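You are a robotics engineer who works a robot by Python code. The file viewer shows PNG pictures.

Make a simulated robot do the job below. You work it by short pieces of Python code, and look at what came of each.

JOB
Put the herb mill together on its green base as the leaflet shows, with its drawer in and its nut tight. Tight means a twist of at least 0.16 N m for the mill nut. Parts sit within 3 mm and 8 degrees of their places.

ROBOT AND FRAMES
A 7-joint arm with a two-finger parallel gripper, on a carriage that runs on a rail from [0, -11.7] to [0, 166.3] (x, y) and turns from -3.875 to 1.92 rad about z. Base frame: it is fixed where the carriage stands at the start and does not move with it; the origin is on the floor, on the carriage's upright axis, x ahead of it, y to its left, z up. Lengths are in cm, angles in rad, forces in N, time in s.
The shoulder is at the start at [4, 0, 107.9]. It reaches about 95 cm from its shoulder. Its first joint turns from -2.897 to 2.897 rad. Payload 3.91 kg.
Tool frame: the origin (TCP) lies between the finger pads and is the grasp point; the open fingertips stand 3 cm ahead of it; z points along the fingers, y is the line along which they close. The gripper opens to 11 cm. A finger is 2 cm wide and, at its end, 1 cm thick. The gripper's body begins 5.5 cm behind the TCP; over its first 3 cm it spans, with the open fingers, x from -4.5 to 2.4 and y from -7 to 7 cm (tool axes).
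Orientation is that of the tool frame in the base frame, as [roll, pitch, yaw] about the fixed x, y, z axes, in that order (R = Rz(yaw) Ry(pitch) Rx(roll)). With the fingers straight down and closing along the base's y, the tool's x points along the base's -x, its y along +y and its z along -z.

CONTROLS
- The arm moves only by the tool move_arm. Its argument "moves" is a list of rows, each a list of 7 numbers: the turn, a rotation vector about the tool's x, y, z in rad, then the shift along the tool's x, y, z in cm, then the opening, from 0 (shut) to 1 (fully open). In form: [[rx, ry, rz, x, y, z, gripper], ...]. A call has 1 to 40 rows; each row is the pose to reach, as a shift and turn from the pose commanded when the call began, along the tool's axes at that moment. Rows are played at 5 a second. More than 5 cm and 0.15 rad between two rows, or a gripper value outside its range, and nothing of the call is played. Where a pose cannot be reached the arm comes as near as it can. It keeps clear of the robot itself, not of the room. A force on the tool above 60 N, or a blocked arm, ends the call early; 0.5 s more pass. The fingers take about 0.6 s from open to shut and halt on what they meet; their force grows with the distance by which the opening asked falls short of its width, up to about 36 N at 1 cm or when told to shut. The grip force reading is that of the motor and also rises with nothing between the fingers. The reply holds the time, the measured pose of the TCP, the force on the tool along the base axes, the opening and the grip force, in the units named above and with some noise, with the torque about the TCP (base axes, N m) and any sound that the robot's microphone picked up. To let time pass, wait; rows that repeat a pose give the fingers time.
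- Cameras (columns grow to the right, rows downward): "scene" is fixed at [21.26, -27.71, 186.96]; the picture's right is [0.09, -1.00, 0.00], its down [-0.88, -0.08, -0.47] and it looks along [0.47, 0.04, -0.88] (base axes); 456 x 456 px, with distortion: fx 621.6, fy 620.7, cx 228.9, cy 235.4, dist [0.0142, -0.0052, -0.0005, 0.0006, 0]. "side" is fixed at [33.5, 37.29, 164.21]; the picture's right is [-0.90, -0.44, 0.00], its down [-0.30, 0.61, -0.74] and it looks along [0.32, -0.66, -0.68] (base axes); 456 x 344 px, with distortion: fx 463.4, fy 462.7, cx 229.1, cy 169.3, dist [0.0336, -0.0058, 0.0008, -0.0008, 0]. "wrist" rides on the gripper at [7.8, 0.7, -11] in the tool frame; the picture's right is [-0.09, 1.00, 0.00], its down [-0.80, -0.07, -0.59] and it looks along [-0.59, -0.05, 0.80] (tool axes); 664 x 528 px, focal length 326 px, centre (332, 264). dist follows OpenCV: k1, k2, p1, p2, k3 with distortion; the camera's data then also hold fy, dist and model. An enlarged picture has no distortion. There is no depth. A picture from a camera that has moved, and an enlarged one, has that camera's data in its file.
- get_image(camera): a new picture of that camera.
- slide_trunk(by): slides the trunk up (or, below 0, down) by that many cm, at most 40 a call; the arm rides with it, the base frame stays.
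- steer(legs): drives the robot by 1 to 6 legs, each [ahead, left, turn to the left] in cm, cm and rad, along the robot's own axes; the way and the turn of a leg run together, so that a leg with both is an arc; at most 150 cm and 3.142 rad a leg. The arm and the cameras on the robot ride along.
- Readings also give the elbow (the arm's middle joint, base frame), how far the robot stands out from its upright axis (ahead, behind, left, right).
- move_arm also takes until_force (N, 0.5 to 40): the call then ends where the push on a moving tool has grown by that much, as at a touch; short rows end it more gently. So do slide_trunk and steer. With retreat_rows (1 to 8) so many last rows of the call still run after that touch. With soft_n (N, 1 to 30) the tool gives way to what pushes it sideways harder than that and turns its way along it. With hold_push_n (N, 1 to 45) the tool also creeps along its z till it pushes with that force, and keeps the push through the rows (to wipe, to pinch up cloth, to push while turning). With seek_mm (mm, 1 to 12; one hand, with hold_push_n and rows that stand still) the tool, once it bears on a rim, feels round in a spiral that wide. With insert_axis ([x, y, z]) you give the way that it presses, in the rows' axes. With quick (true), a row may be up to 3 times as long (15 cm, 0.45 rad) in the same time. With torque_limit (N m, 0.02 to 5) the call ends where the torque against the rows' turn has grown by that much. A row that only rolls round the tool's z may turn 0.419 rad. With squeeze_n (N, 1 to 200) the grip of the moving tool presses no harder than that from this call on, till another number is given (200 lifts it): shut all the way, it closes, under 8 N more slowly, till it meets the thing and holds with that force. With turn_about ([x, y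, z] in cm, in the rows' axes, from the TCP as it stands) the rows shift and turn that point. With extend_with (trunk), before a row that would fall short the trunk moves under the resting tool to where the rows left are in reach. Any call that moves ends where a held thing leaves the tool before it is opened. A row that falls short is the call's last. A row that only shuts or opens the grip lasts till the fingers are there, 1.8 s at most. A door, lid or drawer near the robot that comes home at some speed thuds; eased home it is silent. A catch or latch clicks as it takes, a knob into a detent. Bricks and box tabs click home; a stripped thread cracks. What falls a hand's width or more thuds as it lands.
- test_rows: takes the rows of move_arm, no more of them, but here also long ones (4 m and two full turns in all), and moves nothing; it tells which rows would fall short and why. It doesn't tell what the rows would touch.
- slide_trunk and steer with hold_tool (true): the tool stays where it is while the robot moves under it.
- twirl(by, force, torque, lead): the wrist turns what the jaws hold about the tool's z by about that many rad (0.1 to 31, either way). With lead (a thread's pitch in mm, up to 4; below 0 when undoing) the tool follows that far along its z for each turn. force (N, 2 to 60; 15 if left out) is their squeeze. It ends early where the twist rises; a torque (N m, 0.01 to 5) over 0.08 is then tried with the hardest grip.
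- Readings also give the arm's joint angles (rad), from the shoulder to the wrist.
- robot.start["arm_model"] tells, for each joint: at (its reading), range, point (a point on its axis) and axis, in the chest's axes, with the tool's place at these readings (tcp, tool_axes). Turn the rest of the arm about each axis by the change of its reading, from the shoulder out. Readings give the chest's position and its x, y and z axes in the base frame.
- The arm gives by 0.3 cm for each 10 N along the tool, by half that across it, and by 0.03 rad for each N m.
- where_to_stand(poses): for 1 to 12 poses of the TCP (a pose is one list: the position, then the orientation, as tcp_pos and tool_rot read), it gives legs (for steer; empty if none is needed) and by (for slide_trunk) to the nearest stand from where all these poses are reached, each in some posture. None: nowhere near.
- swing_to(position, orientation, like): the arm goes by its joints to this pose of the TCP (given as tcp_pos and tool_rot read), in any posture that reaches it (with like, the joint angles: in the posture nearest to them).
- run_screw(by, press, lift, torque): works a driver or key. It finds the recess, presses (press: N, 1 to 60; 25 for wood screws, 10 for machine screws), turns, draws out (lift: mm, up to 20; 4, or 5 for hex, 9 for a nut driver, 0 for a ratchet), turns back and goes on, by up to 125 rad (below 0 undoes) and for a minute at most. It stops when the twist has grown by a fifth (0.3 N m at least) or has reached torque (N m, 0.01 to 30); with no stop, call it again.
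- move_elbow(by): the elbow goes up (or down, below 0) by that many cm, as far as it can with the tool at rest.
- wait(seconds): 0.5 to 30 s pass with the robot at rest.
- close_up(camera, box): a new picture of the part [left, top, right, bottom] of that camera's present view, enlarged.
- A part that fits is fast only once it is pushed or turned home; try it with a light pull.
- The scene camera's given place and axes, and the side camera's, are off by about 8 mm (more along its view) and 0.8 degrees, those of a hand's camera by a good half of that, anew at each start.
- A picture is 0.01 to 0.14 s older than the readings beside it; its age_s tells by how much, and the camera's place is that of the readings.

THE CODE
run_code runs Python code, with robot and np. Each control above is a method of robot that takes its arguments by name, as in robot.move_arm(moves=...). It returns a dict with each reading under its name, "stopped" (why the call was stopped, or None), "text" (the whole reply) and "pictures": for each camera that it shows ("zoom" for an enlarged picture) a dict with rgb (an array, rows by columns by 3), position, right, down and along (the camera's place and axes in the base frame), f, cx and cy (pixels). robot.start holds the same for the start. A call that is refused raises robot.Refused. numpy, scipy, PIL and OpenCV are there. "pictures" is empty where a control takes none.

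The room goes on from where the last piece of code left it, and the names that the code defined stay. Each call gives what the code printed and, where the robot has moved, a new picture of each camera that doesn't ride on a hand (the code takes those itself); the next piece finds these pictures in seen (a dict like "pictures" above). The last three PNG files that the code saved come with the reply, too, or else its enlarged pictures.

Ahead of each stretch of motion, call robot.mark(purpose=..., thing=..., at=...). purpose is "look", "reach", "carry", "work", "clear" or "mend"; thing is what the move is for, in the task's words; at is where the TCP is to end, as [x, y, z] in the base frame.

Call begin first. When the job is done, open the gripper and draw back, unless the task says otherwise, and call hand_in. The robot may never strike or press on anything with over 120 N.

Request:
begin()

```text
The code runs in /workdir/runs/start0.
time: 0.0
tcp_pos: [20.83, -39.07, 119.16]
tool_rot: [3.141, 0.0, 3.141]
ft_force: [-0.1, 0.8, -0.3]
moment: [-0.02, -0.02, 0.0]
grip_width: 11.01
grip_force: 0.1
joint angles: [1.141, 0.08, -0.024, 1.756, 0.002, 1.306, -1.166]
elbow: [6.73, -6.4, 145.72]
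trunk travel left (down, up): [-52.4, 6.6]
robot x, y, heading: [0.04, 0.09, -0.0]
stands out: [25.9, 20.9, 187.3, 46.1]
chest position: [-0.04, 0.09, 107.88]
chest axes: [[1.0, 0.0, 0.0], [0.0, 1.0, 0.0], [0.0, 0.0, 1.0]]
at 0 s; pictures: scene, side
```

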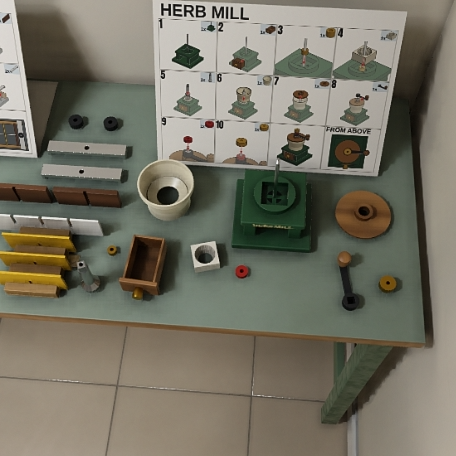

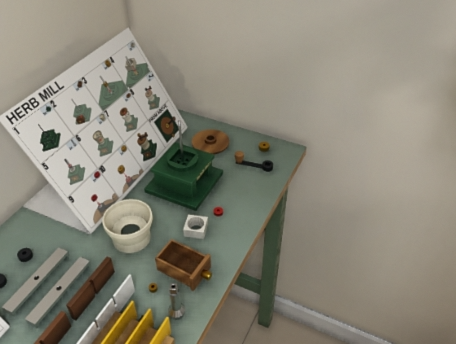

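```python
from PIL import Image
import cv2
def save(p,name,scale=1):
    im=Image.fromarray(np.asarray(p['rgb'] if isinstance(p,dict) else p).astype(np.uint8))
    if scale!=1: im=im.resize((int(im.width*scale),int(im.height*scale)),Image.LANCZOS)
    im.save(name)
print(robot.start.keys())
print(robot.start['arm_model'])
r=robot.close_up(camera='scene',box=[150,0,410,180]); print(r['text']); z=r['pictures']['zoom']; print(z['rgb'].shape, {k:v for k,v in z.items() if k!='rgb'})
save(z,'a.png',2)
```

```text
dict_keys(['stopped', 'text', 'time', 'tcp_pos', 'tool_rot', 'ft_force', 'moment', 'grip_width', 'grip_force', 'joint angles', 'elbow', 'trunk travel left (down, up)', 'robot x, y, heading', 'stands out', 'chest position', 'chest axes', 'pictures', 'arm_model'])
{'at': [1.14075, 0.08063, -0.02478, 1.75598, 0.00192, 1.30498, -1.16588], 'range': [[-2.86234, 2.86234], [-1.46608, 2.05949], [-2.56563, 2.56563], [0.03491, 2.56563], [-2.86234, 2.86234], [-2.00713, 2.00713], [-3.00197, 3.00197]], 'point': [[4.0, 0.0, -16.0], [4.0, 0.0, 0.0], [4.38, -0.83, 11.36], [6.76, -6.25, 37.57], [11.54, -17.37, 38.19], [20.84, -39.08, 31.76], [20.84, -39.08, 24.76]], 'axis': [[0.0, 0.0, -1.0], [0.9089, 0.417, 0.0], [0.0336, -0.0732, 0.9967], [0.9189, 0.3944, -0.002], [0.3801, -0.8869, -0.2626], [0.9191, 0.3939, -0.0001], [-0.0001, 0.0, -1.0]], 'slides': [False, False, False, False, False, False, False], 'tcp': [20.84, -39.08, 11.26], 'tool_axes': [[-1.0, 0.0, 0.0001], [0.0, 1.0, 0.0], [-0.0001, 0.0, -1.0]]}
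1.76 times; it has an f, cx and cy of its own
(456, 456, 3) {'position': array([ 21.26, -27.71, 186.96]), 'right': array([ 0.0904, -0.9959,  0.    ]), 'down': array([-0.8778, -0.0797, -0.4723]), 'along': array([ 0.4704,  0.0427, -0.8814]), 'f': 1091.7, 'cx': 138.4, 'cy': 413.1, 'age_s': 0.086}
at 0 s; pictures: a.png
```

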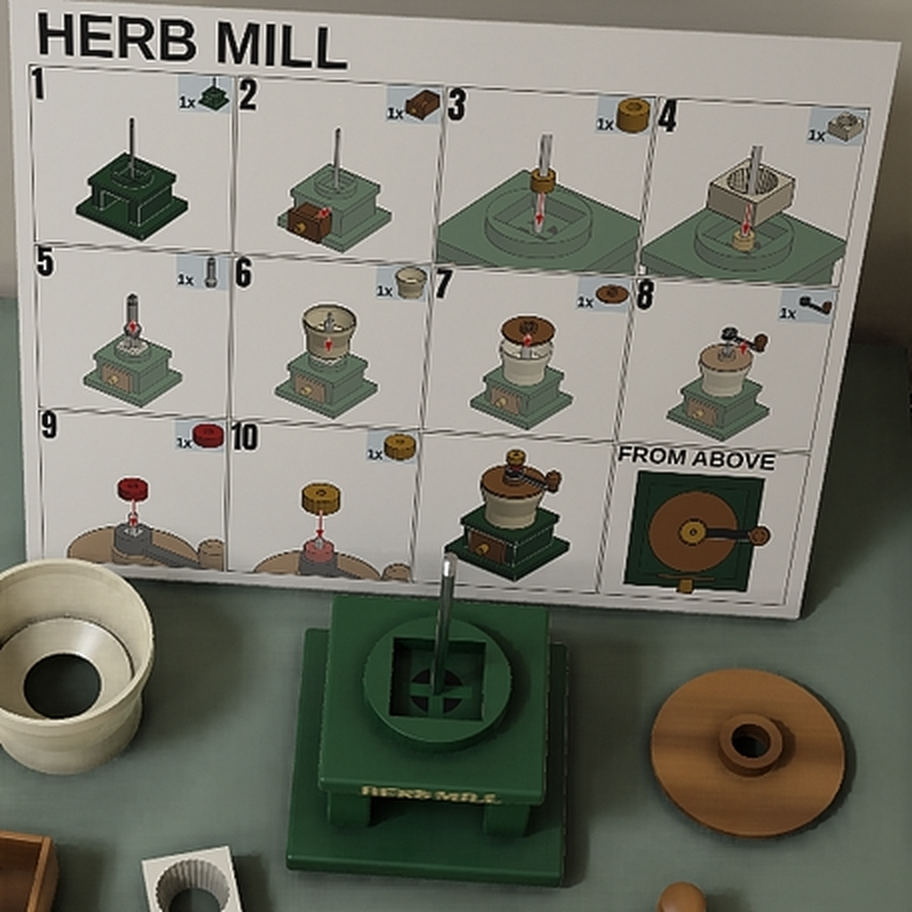

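```python
def cu(cam,box,name=None,scale=2):
    r=robot.close_up(camera=cam,box=box); z=r['pictures']['zoom']
    if name: save(z,name,scale)
    return z
def mosaic(zs,name,ncol=2,scale=1):
    ims=[np.asarray(z['rgb'] if isinstance(z,dict) else z).astype(np.uint8) for z in zs]
    h=max(i.shape[0] for i in ims); w=max(i.shape[1] for i in ims)
    nr=(len(ims)+ncol-1)//ncol
    M=np.zeros((nr*h,ncol*w,3),np.uint8)
    for k,i in enumerate(ims): M[(k//ncol)*h:(k//ncol)*h+i.shape[0],(k%ncol)*w:(k%ncol)*w+i.shape[1]]=i
    save(M,name,scale)
mosaic([cu('scene',b) for b in ([154,10,230,86],[212,10,288,86],[270,15,346,91],[326,18,402,94])],'a.png',2,1.3)
mosaic([cu('scene',b) for b in ([154,58,230,134],[210,60,286,136],[264,62,340,138],[320,66,396,142])],'b.png',2,1.3)
mosaic([cu('scene',b) for b in ([154,102,230,178],[208,104,284,180],[260,106,336,182],[316,110,392,186])],'c.png',2,1.3)
```

```text
at 0 s; pictures: a.png, b.png, c.png
```

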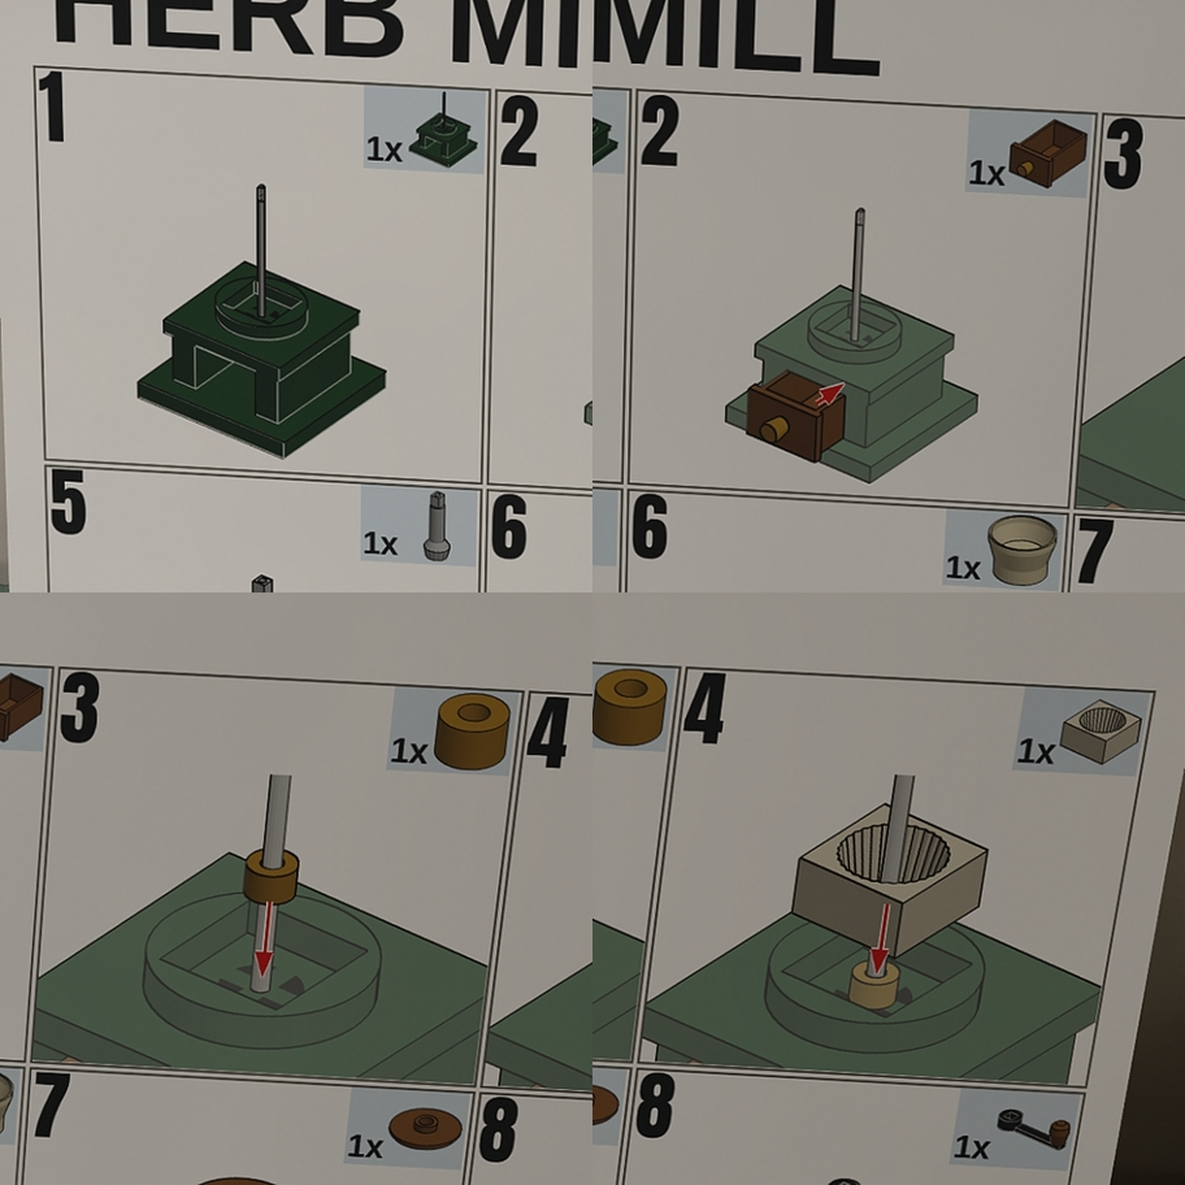

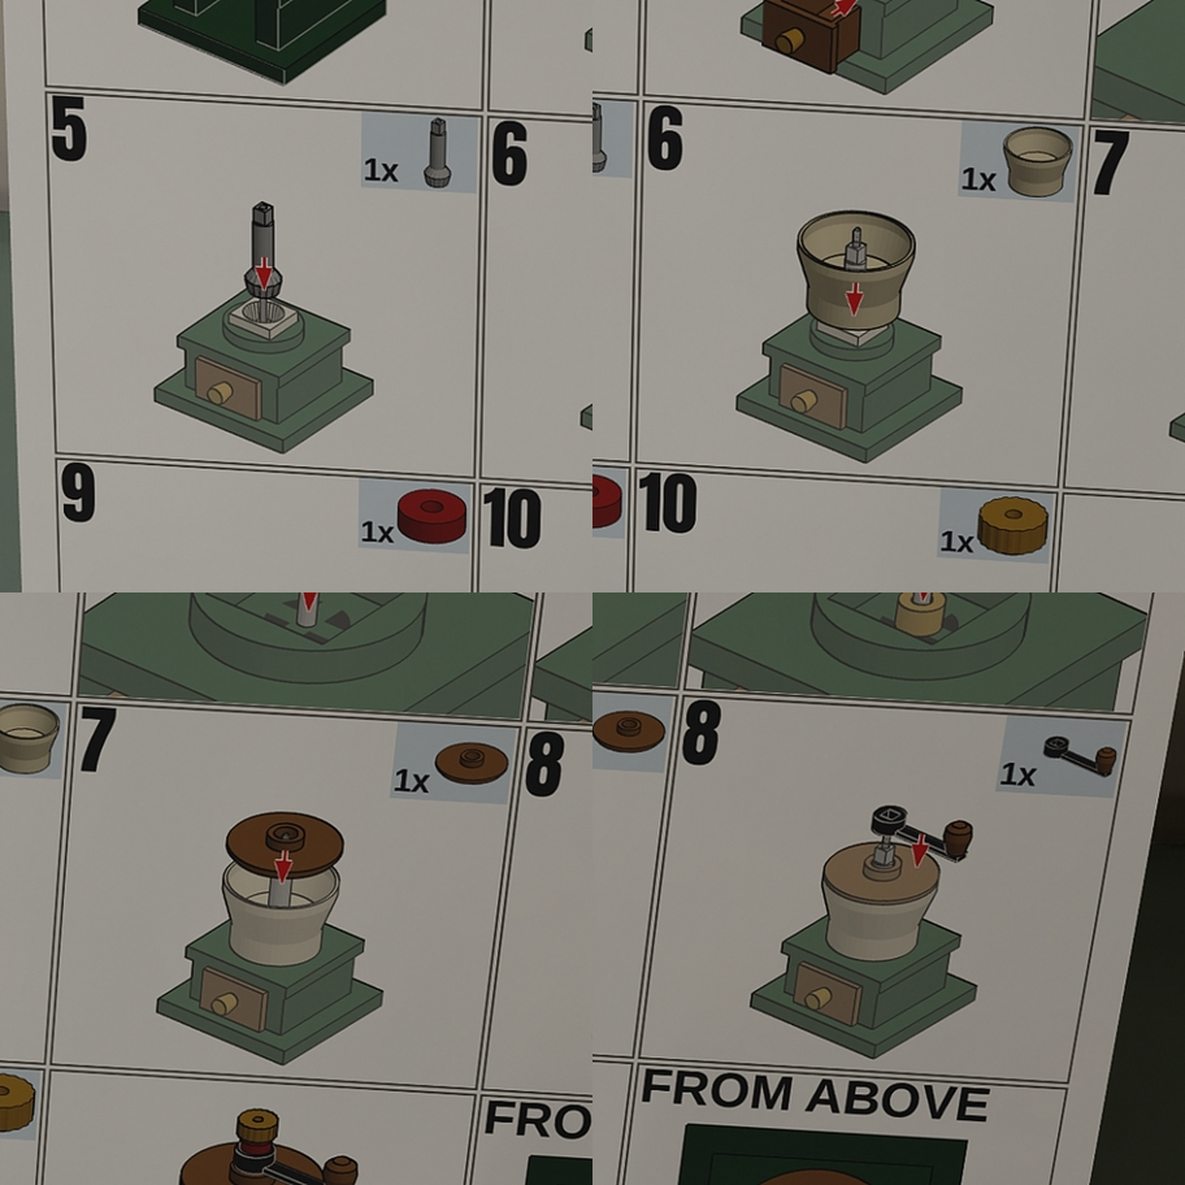

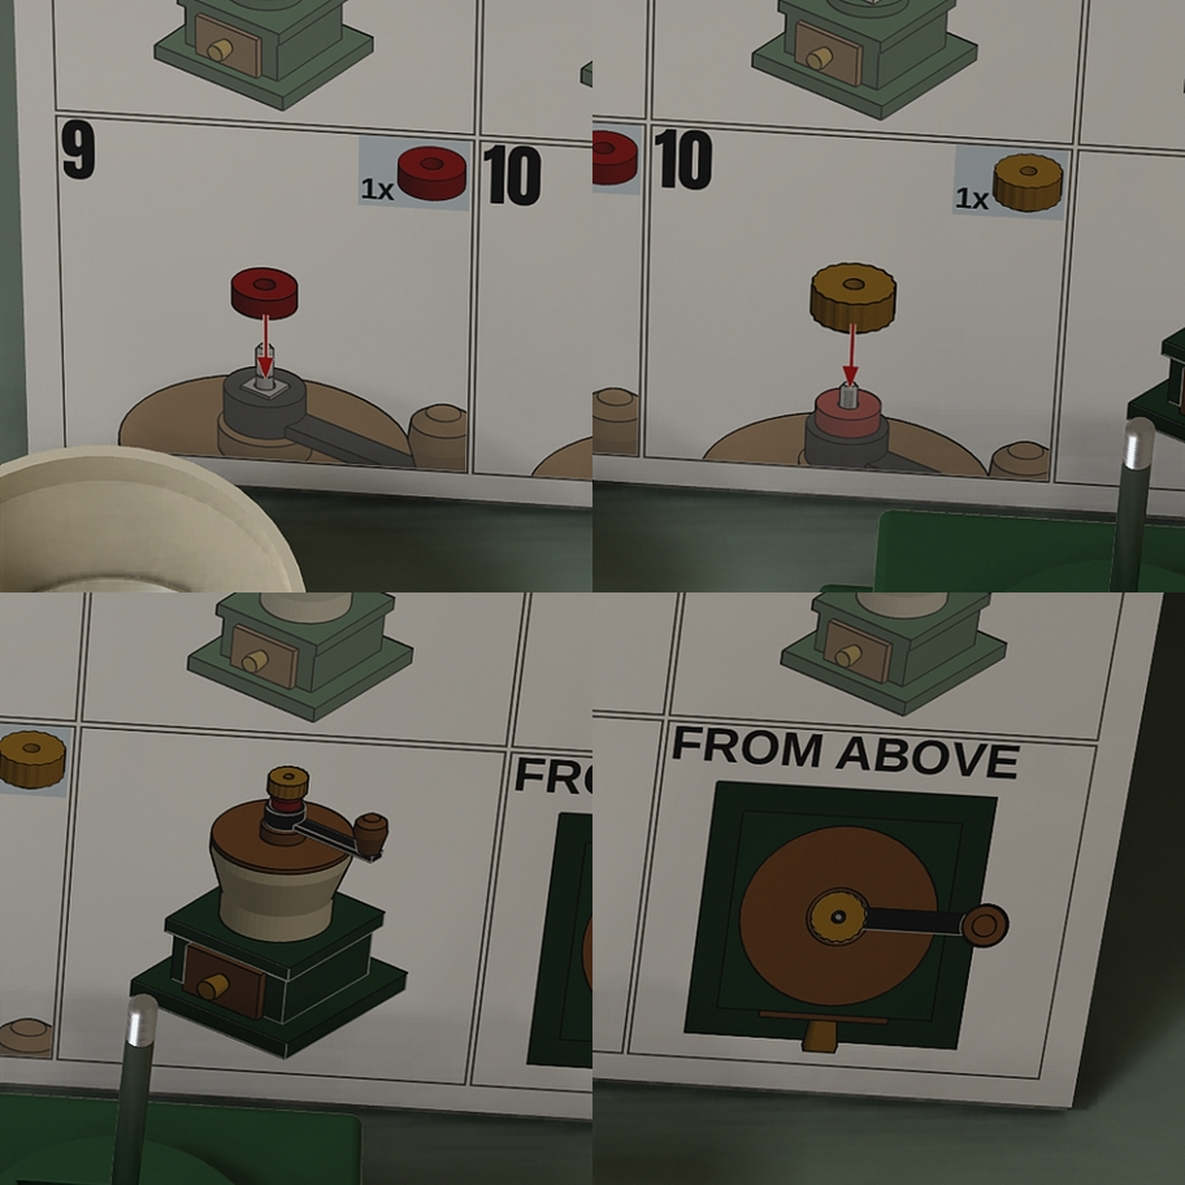

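```python
cu('scene',[60,150,260,350],'a.png',2.4)
cu('scene',[220,140,420,340],'b.png',2.4)
cu('side',[90,110,300,330],'c.png',2.6)
```

```text
at 0 s; pictures: a.png, b.png, c.png
```

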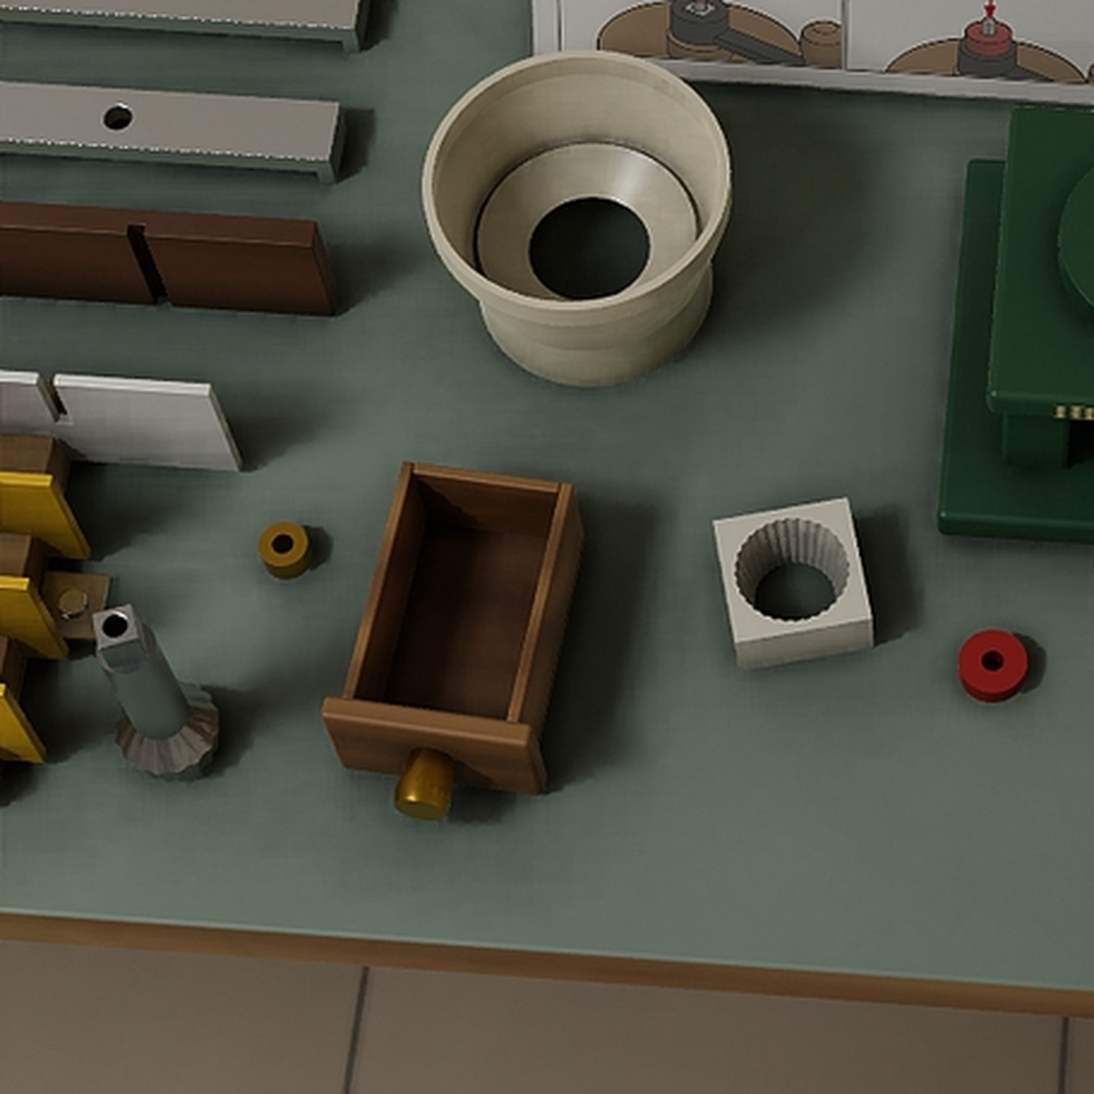

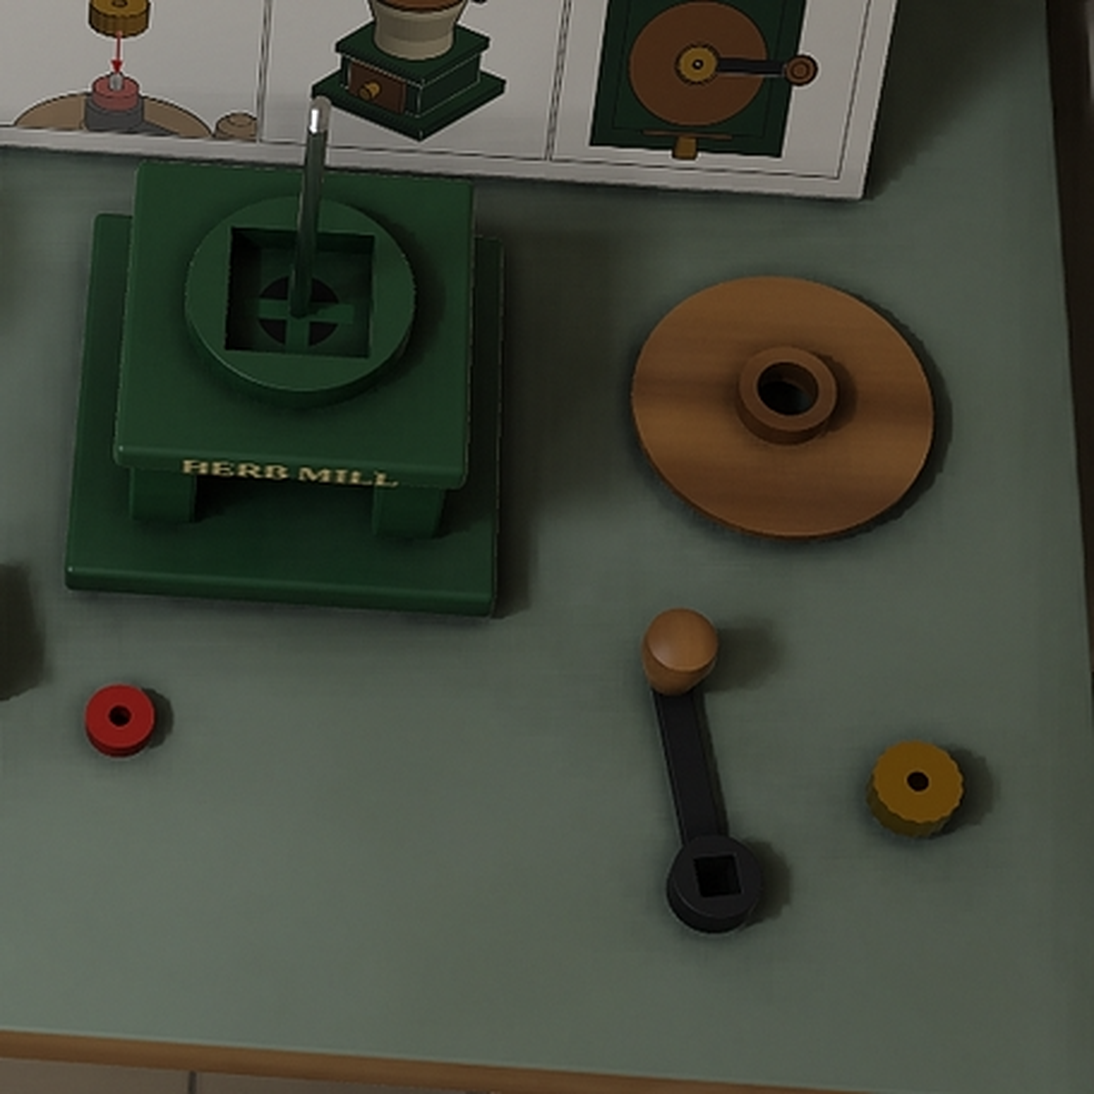

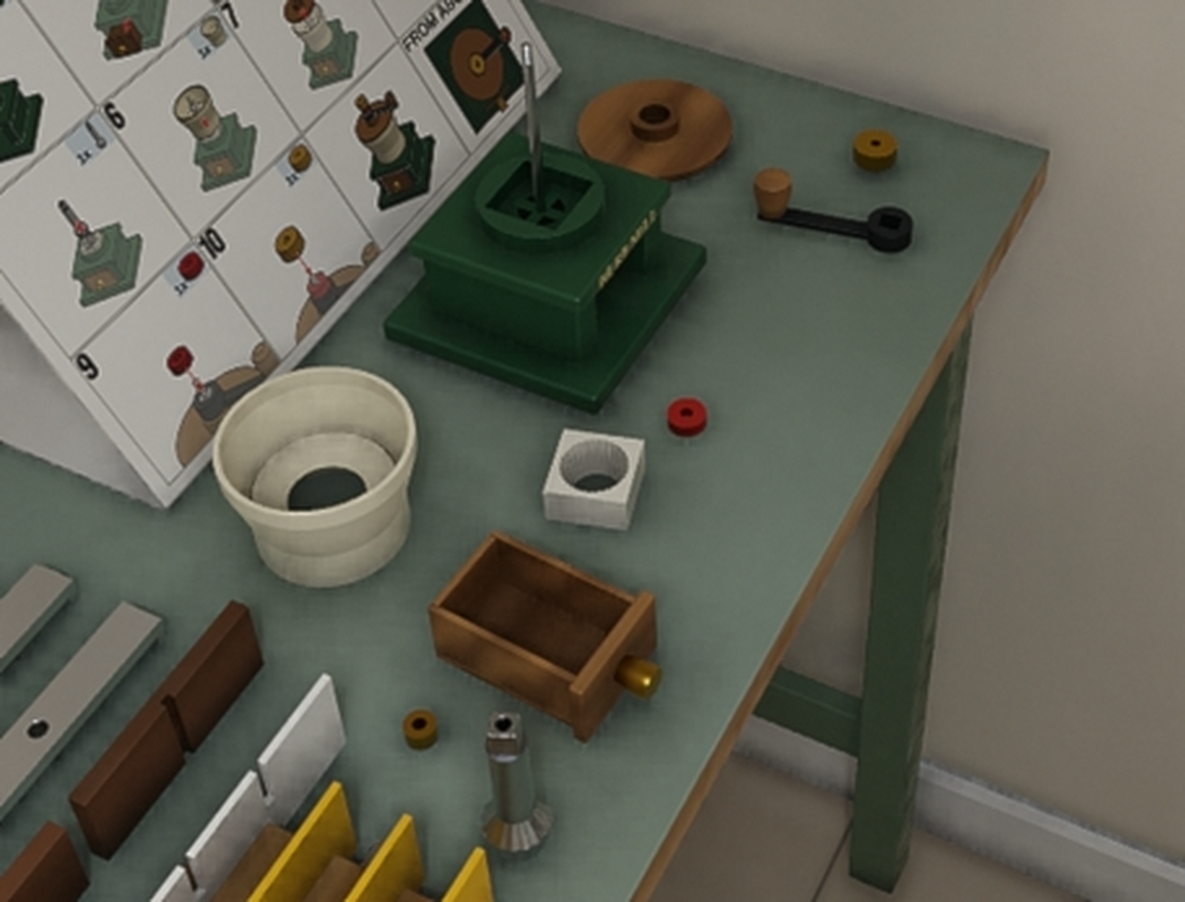

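```python
from scipy.spatial.transform import Rotation as Rot
r=robot.get_image(camera='wrist'); w0=r['pictures']['wrist']; print({k:v for k,v in w0.items() if k!='rgb'}); save(w0,'a.png',1.6)
print(r['text'])
for c in ('scene','side'): print({k:v for k,v in robot.start['pictures'][c].items() if k!='rgb'})
```

```text
{'position': array([ 12.99, -38.41, 130.13]), 'right': array([ 8.800e-02,  9.961e-01, -8.000e-04]), 'down': array([ 0.8006, -0.0702,  0.595 ]), 'along': array([ 0.5927, -0.053 , -0.8036]), 'f': 325.5, 'cx': 332.0, 'cy': 264.0, 'age_s': 0.028}
taken
{'position': array([ 21.26, -27.71, 186.96]), 'right': array([ 0.0904, -0.9959,  0.    ]), 'down': array([-0.8778, -0.0797, -0.4723]), 'along': array([ 0.4704,  0.0427, -0.8814]), 'f': 621.6, 'cx': 228.9, 'cy': 235.4, 'fy': 620.7, 'dist': array([ 0.0142, -0.0052, -0.0005,  0.0006,  0.    ]), 'model': 'radial', 'age_s': 0.086}
{'position': array([ 33.5 ,  37.29, 164.21]), 'right': array([-0.8994, -0.4371,  0.    ]), 'down': array([-0.2961,  0.6092, -0.7357]), 'along': array([ 0.3215, -0.6617, -0.6774]), 'f': 463.4, 'cx': 229.1, 'cy': 169.3, 'fy': 462.7, 'dist': array([ 0.0336, -0.0058,  0.0008, -0.0008,  0.    ]), 'model': 'radial', 'age_s': 0.077}
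at 0 s; pictures: a.png
```

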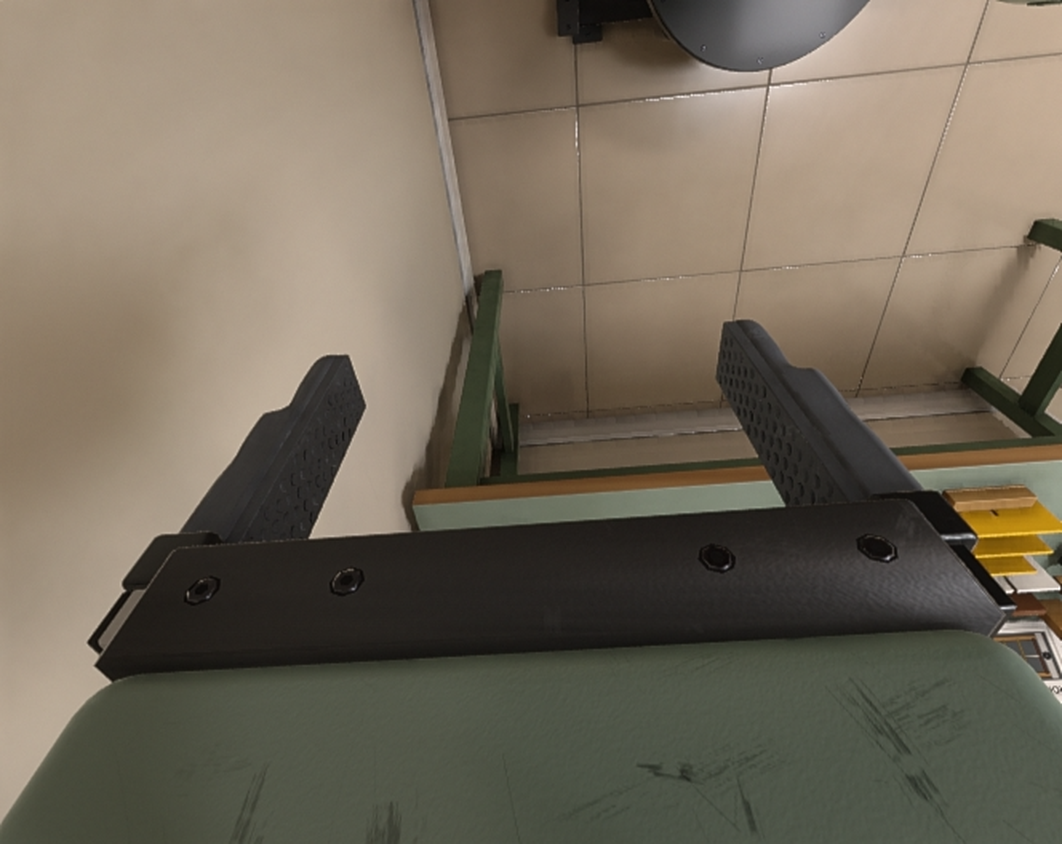

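```python
def ray(p,u,v):
    x=(u-p['cx'])/p['f']; y=(v-p['cy'])/p.get('fy',p['f'])
    if 'dist' in p:
        q=cv2.undistortPoints(np.array([[[x,y]]],float),np.eye(3),np.array(p['dist'],float))[0,0]; x,y=q
    d=np.array(p['right'])*x+np.array(p['down'])*y+np.array(p['along'])
    return np.array(p['position'],float),d/np.linalg.norm(d)
def proj(p,P):
    d=np.asarray(P,float)-np.array(p['position']); x=d@np.array(p['right']);y=d@np.array(p['down']);z=d@np.array(p['along'])
    x=x/z;y=y/z
    if 'dist' in p:
        k1,k2,p1,p2,k3=p['dist']; r2=x*x+y*y; s=1+k1*r2+k2*r2*r2
        x,y=x*s+2*p1*x*y+p2*(r2+2*x*x),y*s+p1*(r2+2*y*y)+2*p2*x*y
    return np.stack([p['cx']+p['f']*x,p['cy']+p.get('fy',p['f'])*y],-1)
def tri(*rays):
    A=np.zeros((3,3));b=np.zeros(3)
    for o,d in rays:
        M=np.eye(3)-np.outer(d,d);A+=M;b+=M@o
    P=np.linalg.solve(A,b)
    return P,[np.linalg.norm((np.eye(3)-np.outer(d,d))@(P-o)) for o,d in rays]
def atz(p,u,v,z):
    o,d=ray(p,u,v); return o+d*(z-o[2])/d[2]
def up(p,s):
    q=dict(p); im=Image.fromarray(np.asarray(p['rgb']).astype(np.uint8)); im=im.resize((int(round(im.width*s)),int(round(im.height*s))),Image.BICUBIC)
    q['rgb']=np.array(im); q['f']=p['f']*s; q['cx']=(p['cx']+.5)*s-.5; q['cy']=(p['cy']+.5)*s-.5
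    if 'fy' in p: q['fy']=p['fy']*s
    return q
def gam(p,g=0.7):
    a=np.asarray(p['rgb'] if isinstance(p,dict) else p).astype(float)/255
    return (a**g*255).astype(np.uint8)
def Z(cam,box,name=None,s=2,g=0.7,n=3):
    zs=[cu(cam,box) for _ in range(n)]
    z=dict(zs[0]); z['rgb']=np.mean([q['rgb'] for q in zs],0).round().astype(np.uint8)
    z=up(z,s)
    if name: save(gam(z,g),name)
    return z
np.set_printoptions(precision=3,suppress=True)
sb=Z('scene',[222,152,326,256],'a.png'); db=Z('side',[135,115,235,215],'b.png',3)
print(sb['rgb'].shape,db['rgb'].shape)
```

```text
(912, 912, 3) (1041, 1368, 3)
at 0 s; pictures: a.png, b.png
```

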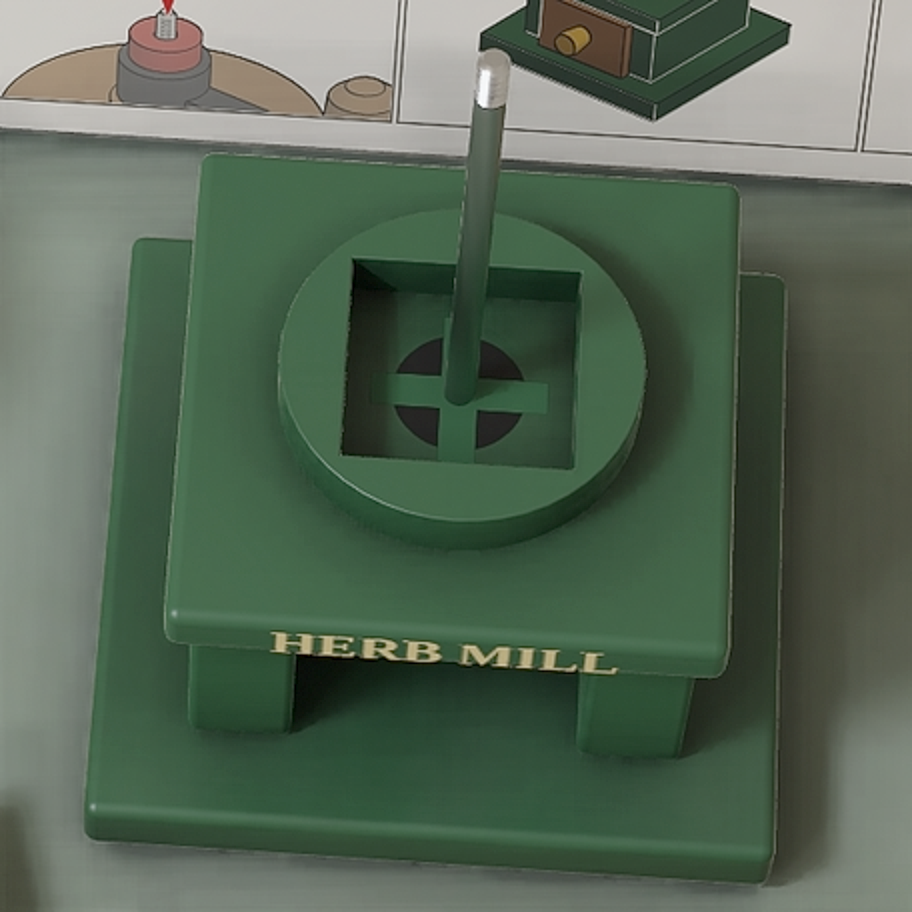

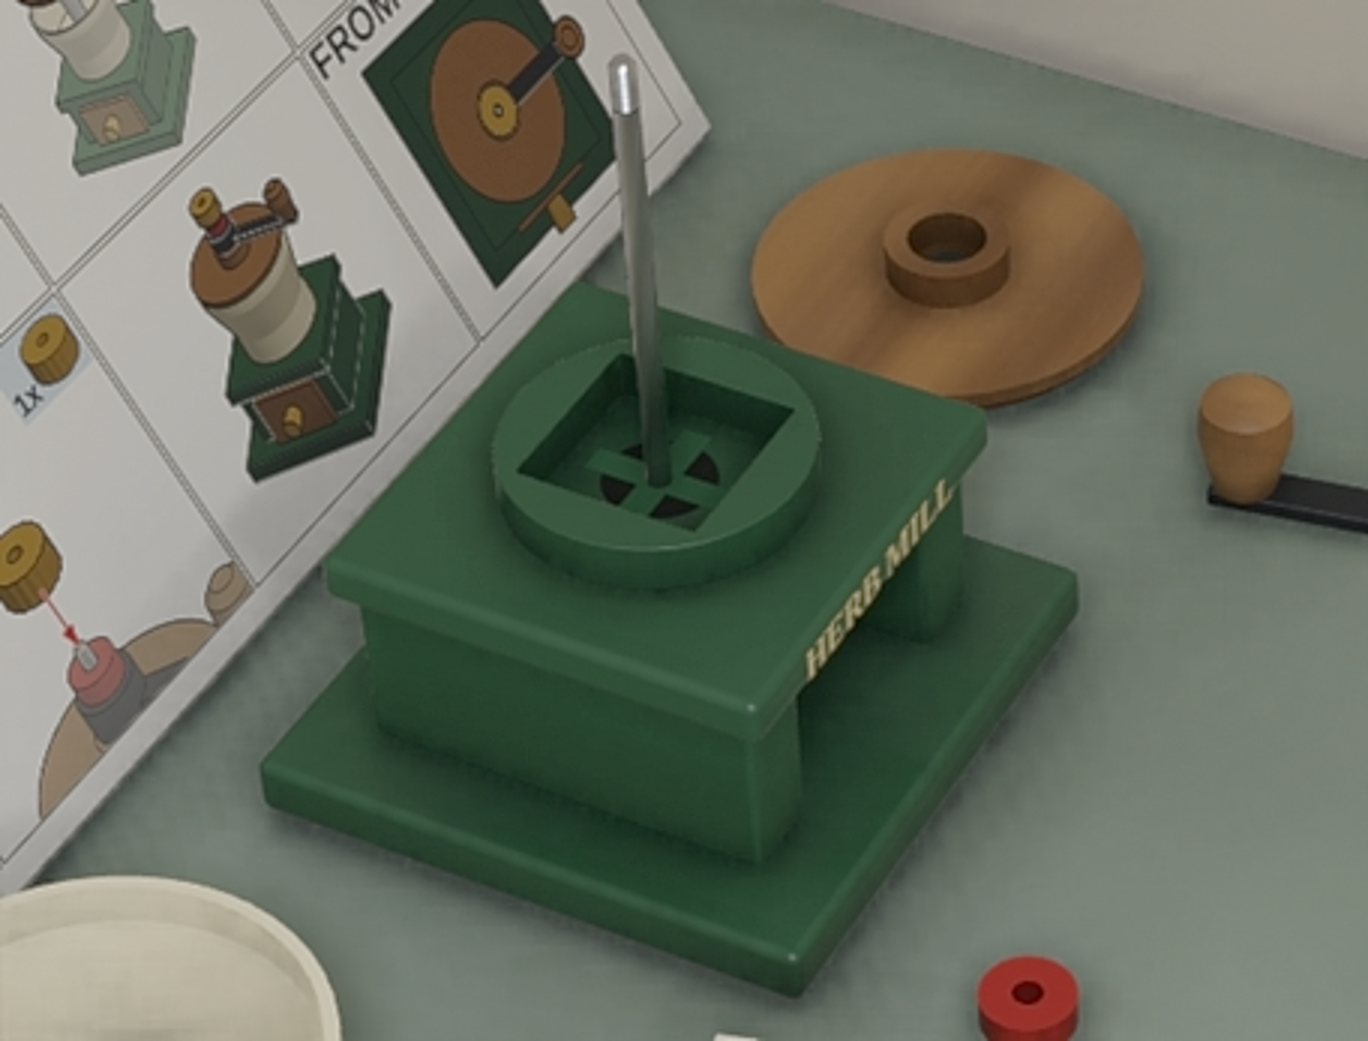

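```python
pairs={}
def T(name,p,a,q,b):
    pairs[name]=(p,a,q,b)
    P,e=tri(ray(p,*a),ray(q,*b)); print(name,P,np.round(e,2)); return P
T('sock_FL',sb,(353,258),db,(518,472))
T('sock_FR',sb,(582,271),db,(621,353))
T('sock_NR',sb,(573,469),db,(795,411))
T('sock_NL',sb,(341,455),db,(696,532))
T('rodtip',sb,(494,55),db,(622,58))
T('rodfoot',sb,(460,392),db,(658,477))
T('top_NL',sb,(172,614),db,(752,709))
T('plate_NL',sb,(92,807),db,(793,958))
sl=Z('scene',[70,210,180,320],'a.png'); dl=Z('side',[135,230,235,330],'b.png',3)
```

```text
sock_FL [ 81.191 -28.12   94.308] [0.75 0.75]
sock_FR [ 81.32  -32.737  94.214] [0.78 0.78]
sock_NR [ 76.797 -32.771  94.096] [0.72 0.72]
sock_NL [ 76.677 -28.178  94.206] [0.68 0.68]
rodtip [ 78.943 -30.36  104.829] [0.72 0.72]
rodfoot [ 79.062 -30.479  93.053] [0.69 0.69]
top_NL [ 73.606 -25.091  92.811] [0.64 0.64]
plate_NL [ 72.131 -23.65   87.109] [0.64 0.64]
at 0 s; pictures: a.png, b.png
```

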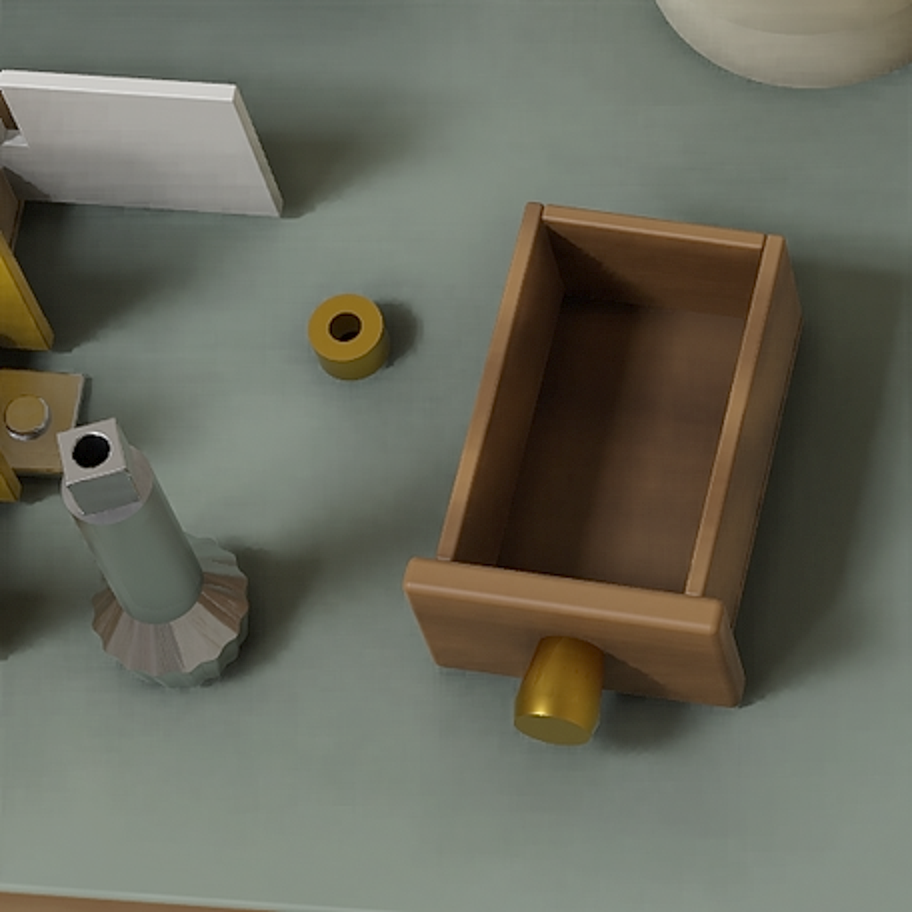

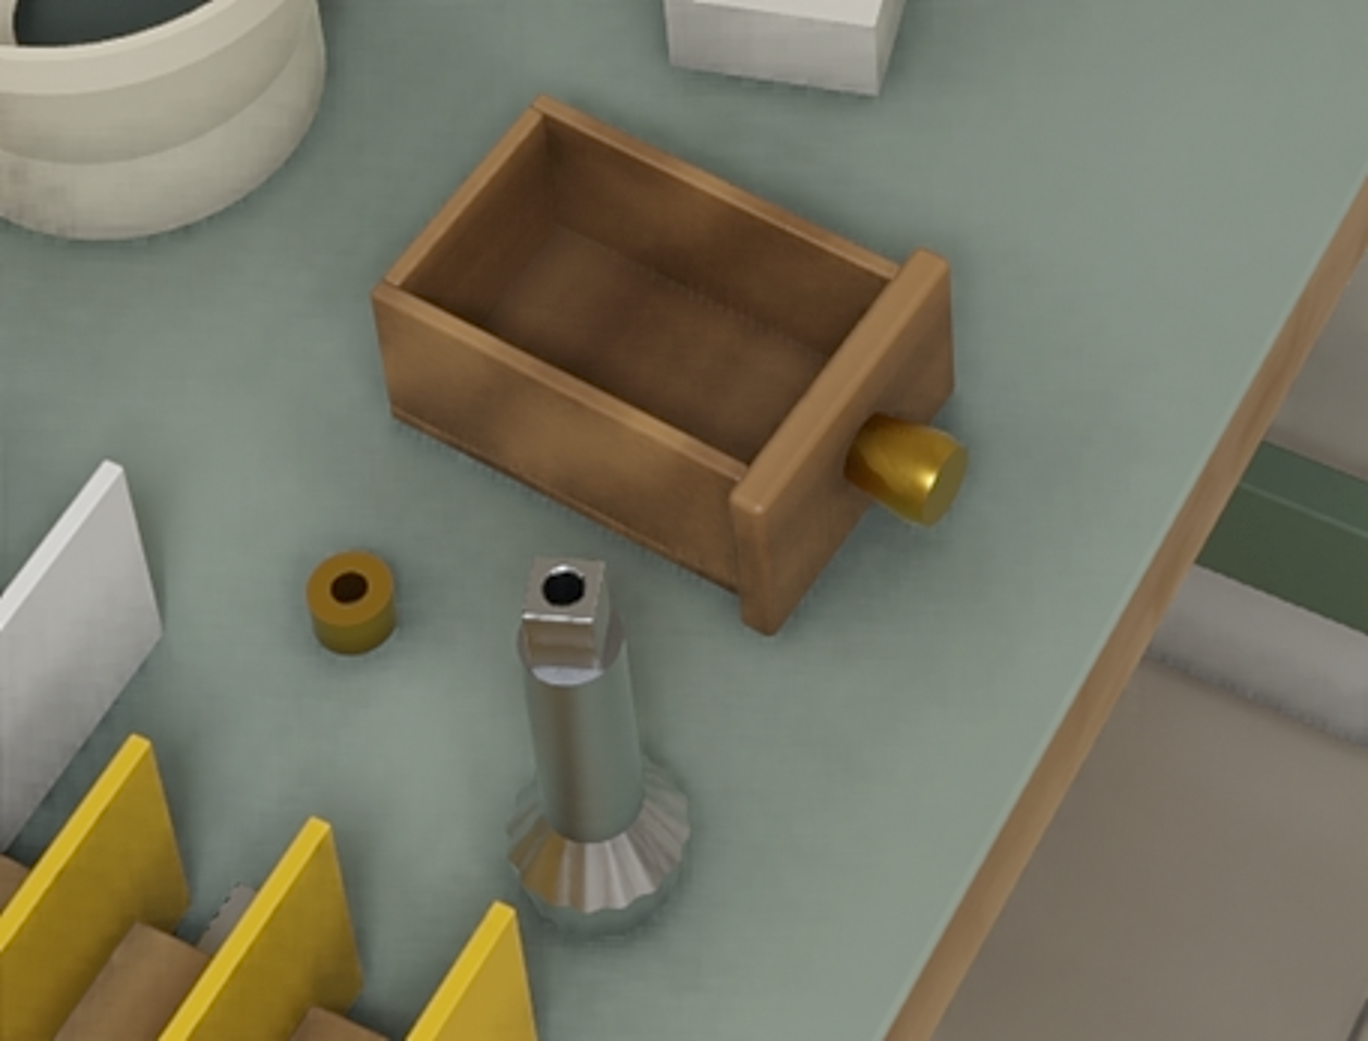

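```python
T('spacer_top',sl,(345,327),dl,(349,587))
T('cone_top',sl,(91,451),dl,(564,587))
T('dr_backL',sl,(528,203),dl,(374,291))
T('dr_backR',sl,(783,236),dl,(541,96))
T('dr_frontL',sl,(408,579),dl,(756,509))
T('dr_frontR',sl,(720,627),dl,(947,263))
T('dr_knob',sl,(555,729),dl,(946,485))
T('dr_frontLbot',sl,(440,668),dl,(770,635))
sm=Z('scene',[130,150,265,285],'a.png',2.4); dm=Z('side',[95,180,235,260],'b.png',3)
```

```text
spacer_top [69.46  -2.035 86.719] [0.47 0.47]
cone_top [62.499  0.453 94.691] [0.38 0.38]
dr_backL [71.225 -6.194 89.759] [0.51 0.51]
dr_backR [ 70.96  -11.713  89.584] [0.56 0.56]
dr_frontL [62.356 -5.127 89.723] [0.47 0.47]
dr_frontR [ 61.913 -11.652  89.509] [0.52 0.52]
dr_knob [60.162 -8.275 87.707] [0.45 0.45]
dr_frontLbot [62.267 -5.182 85.516] [0.38 0.38]
at 0 s; pictures: a.png, b.png
```

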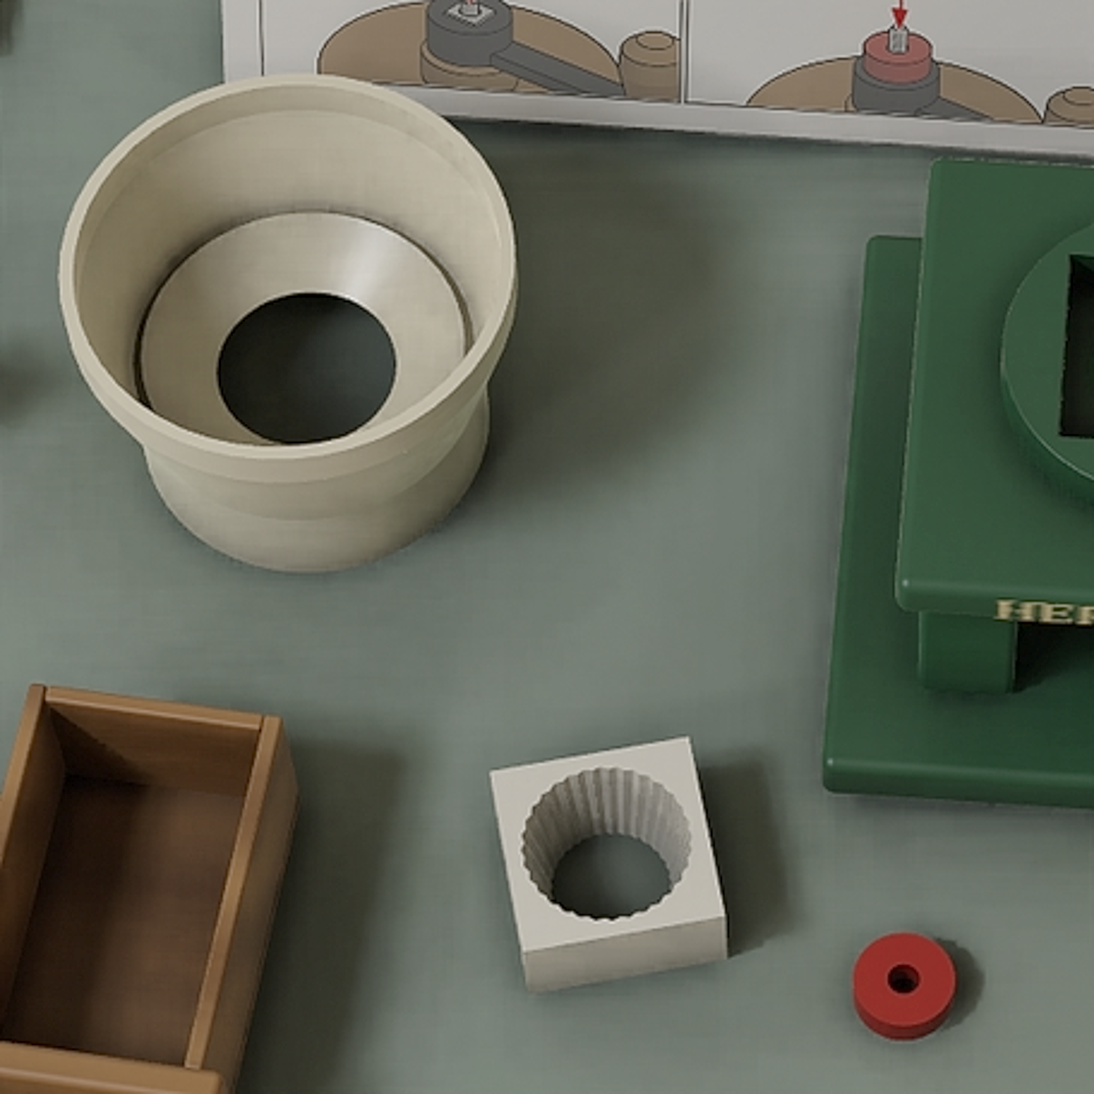

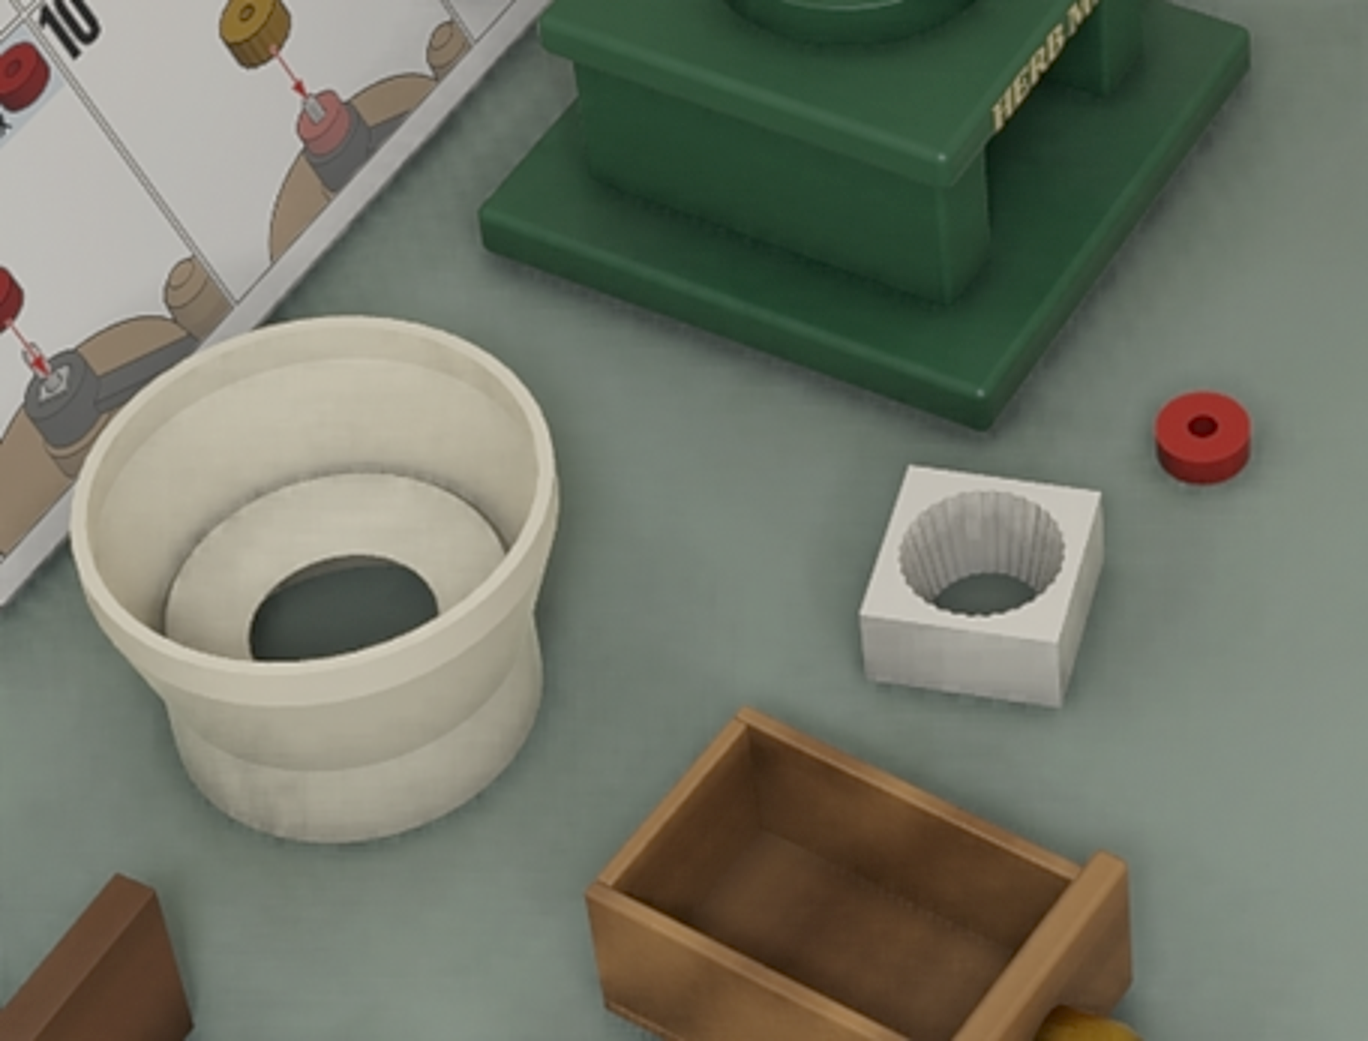

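```python
sr=Z('scene',[300,185,430,315],'a.png',2.4); dr=Z('side',[185,115,310,185],'b.png',3)
```

```text
at 0 s; pictures: a.png, b.png
```

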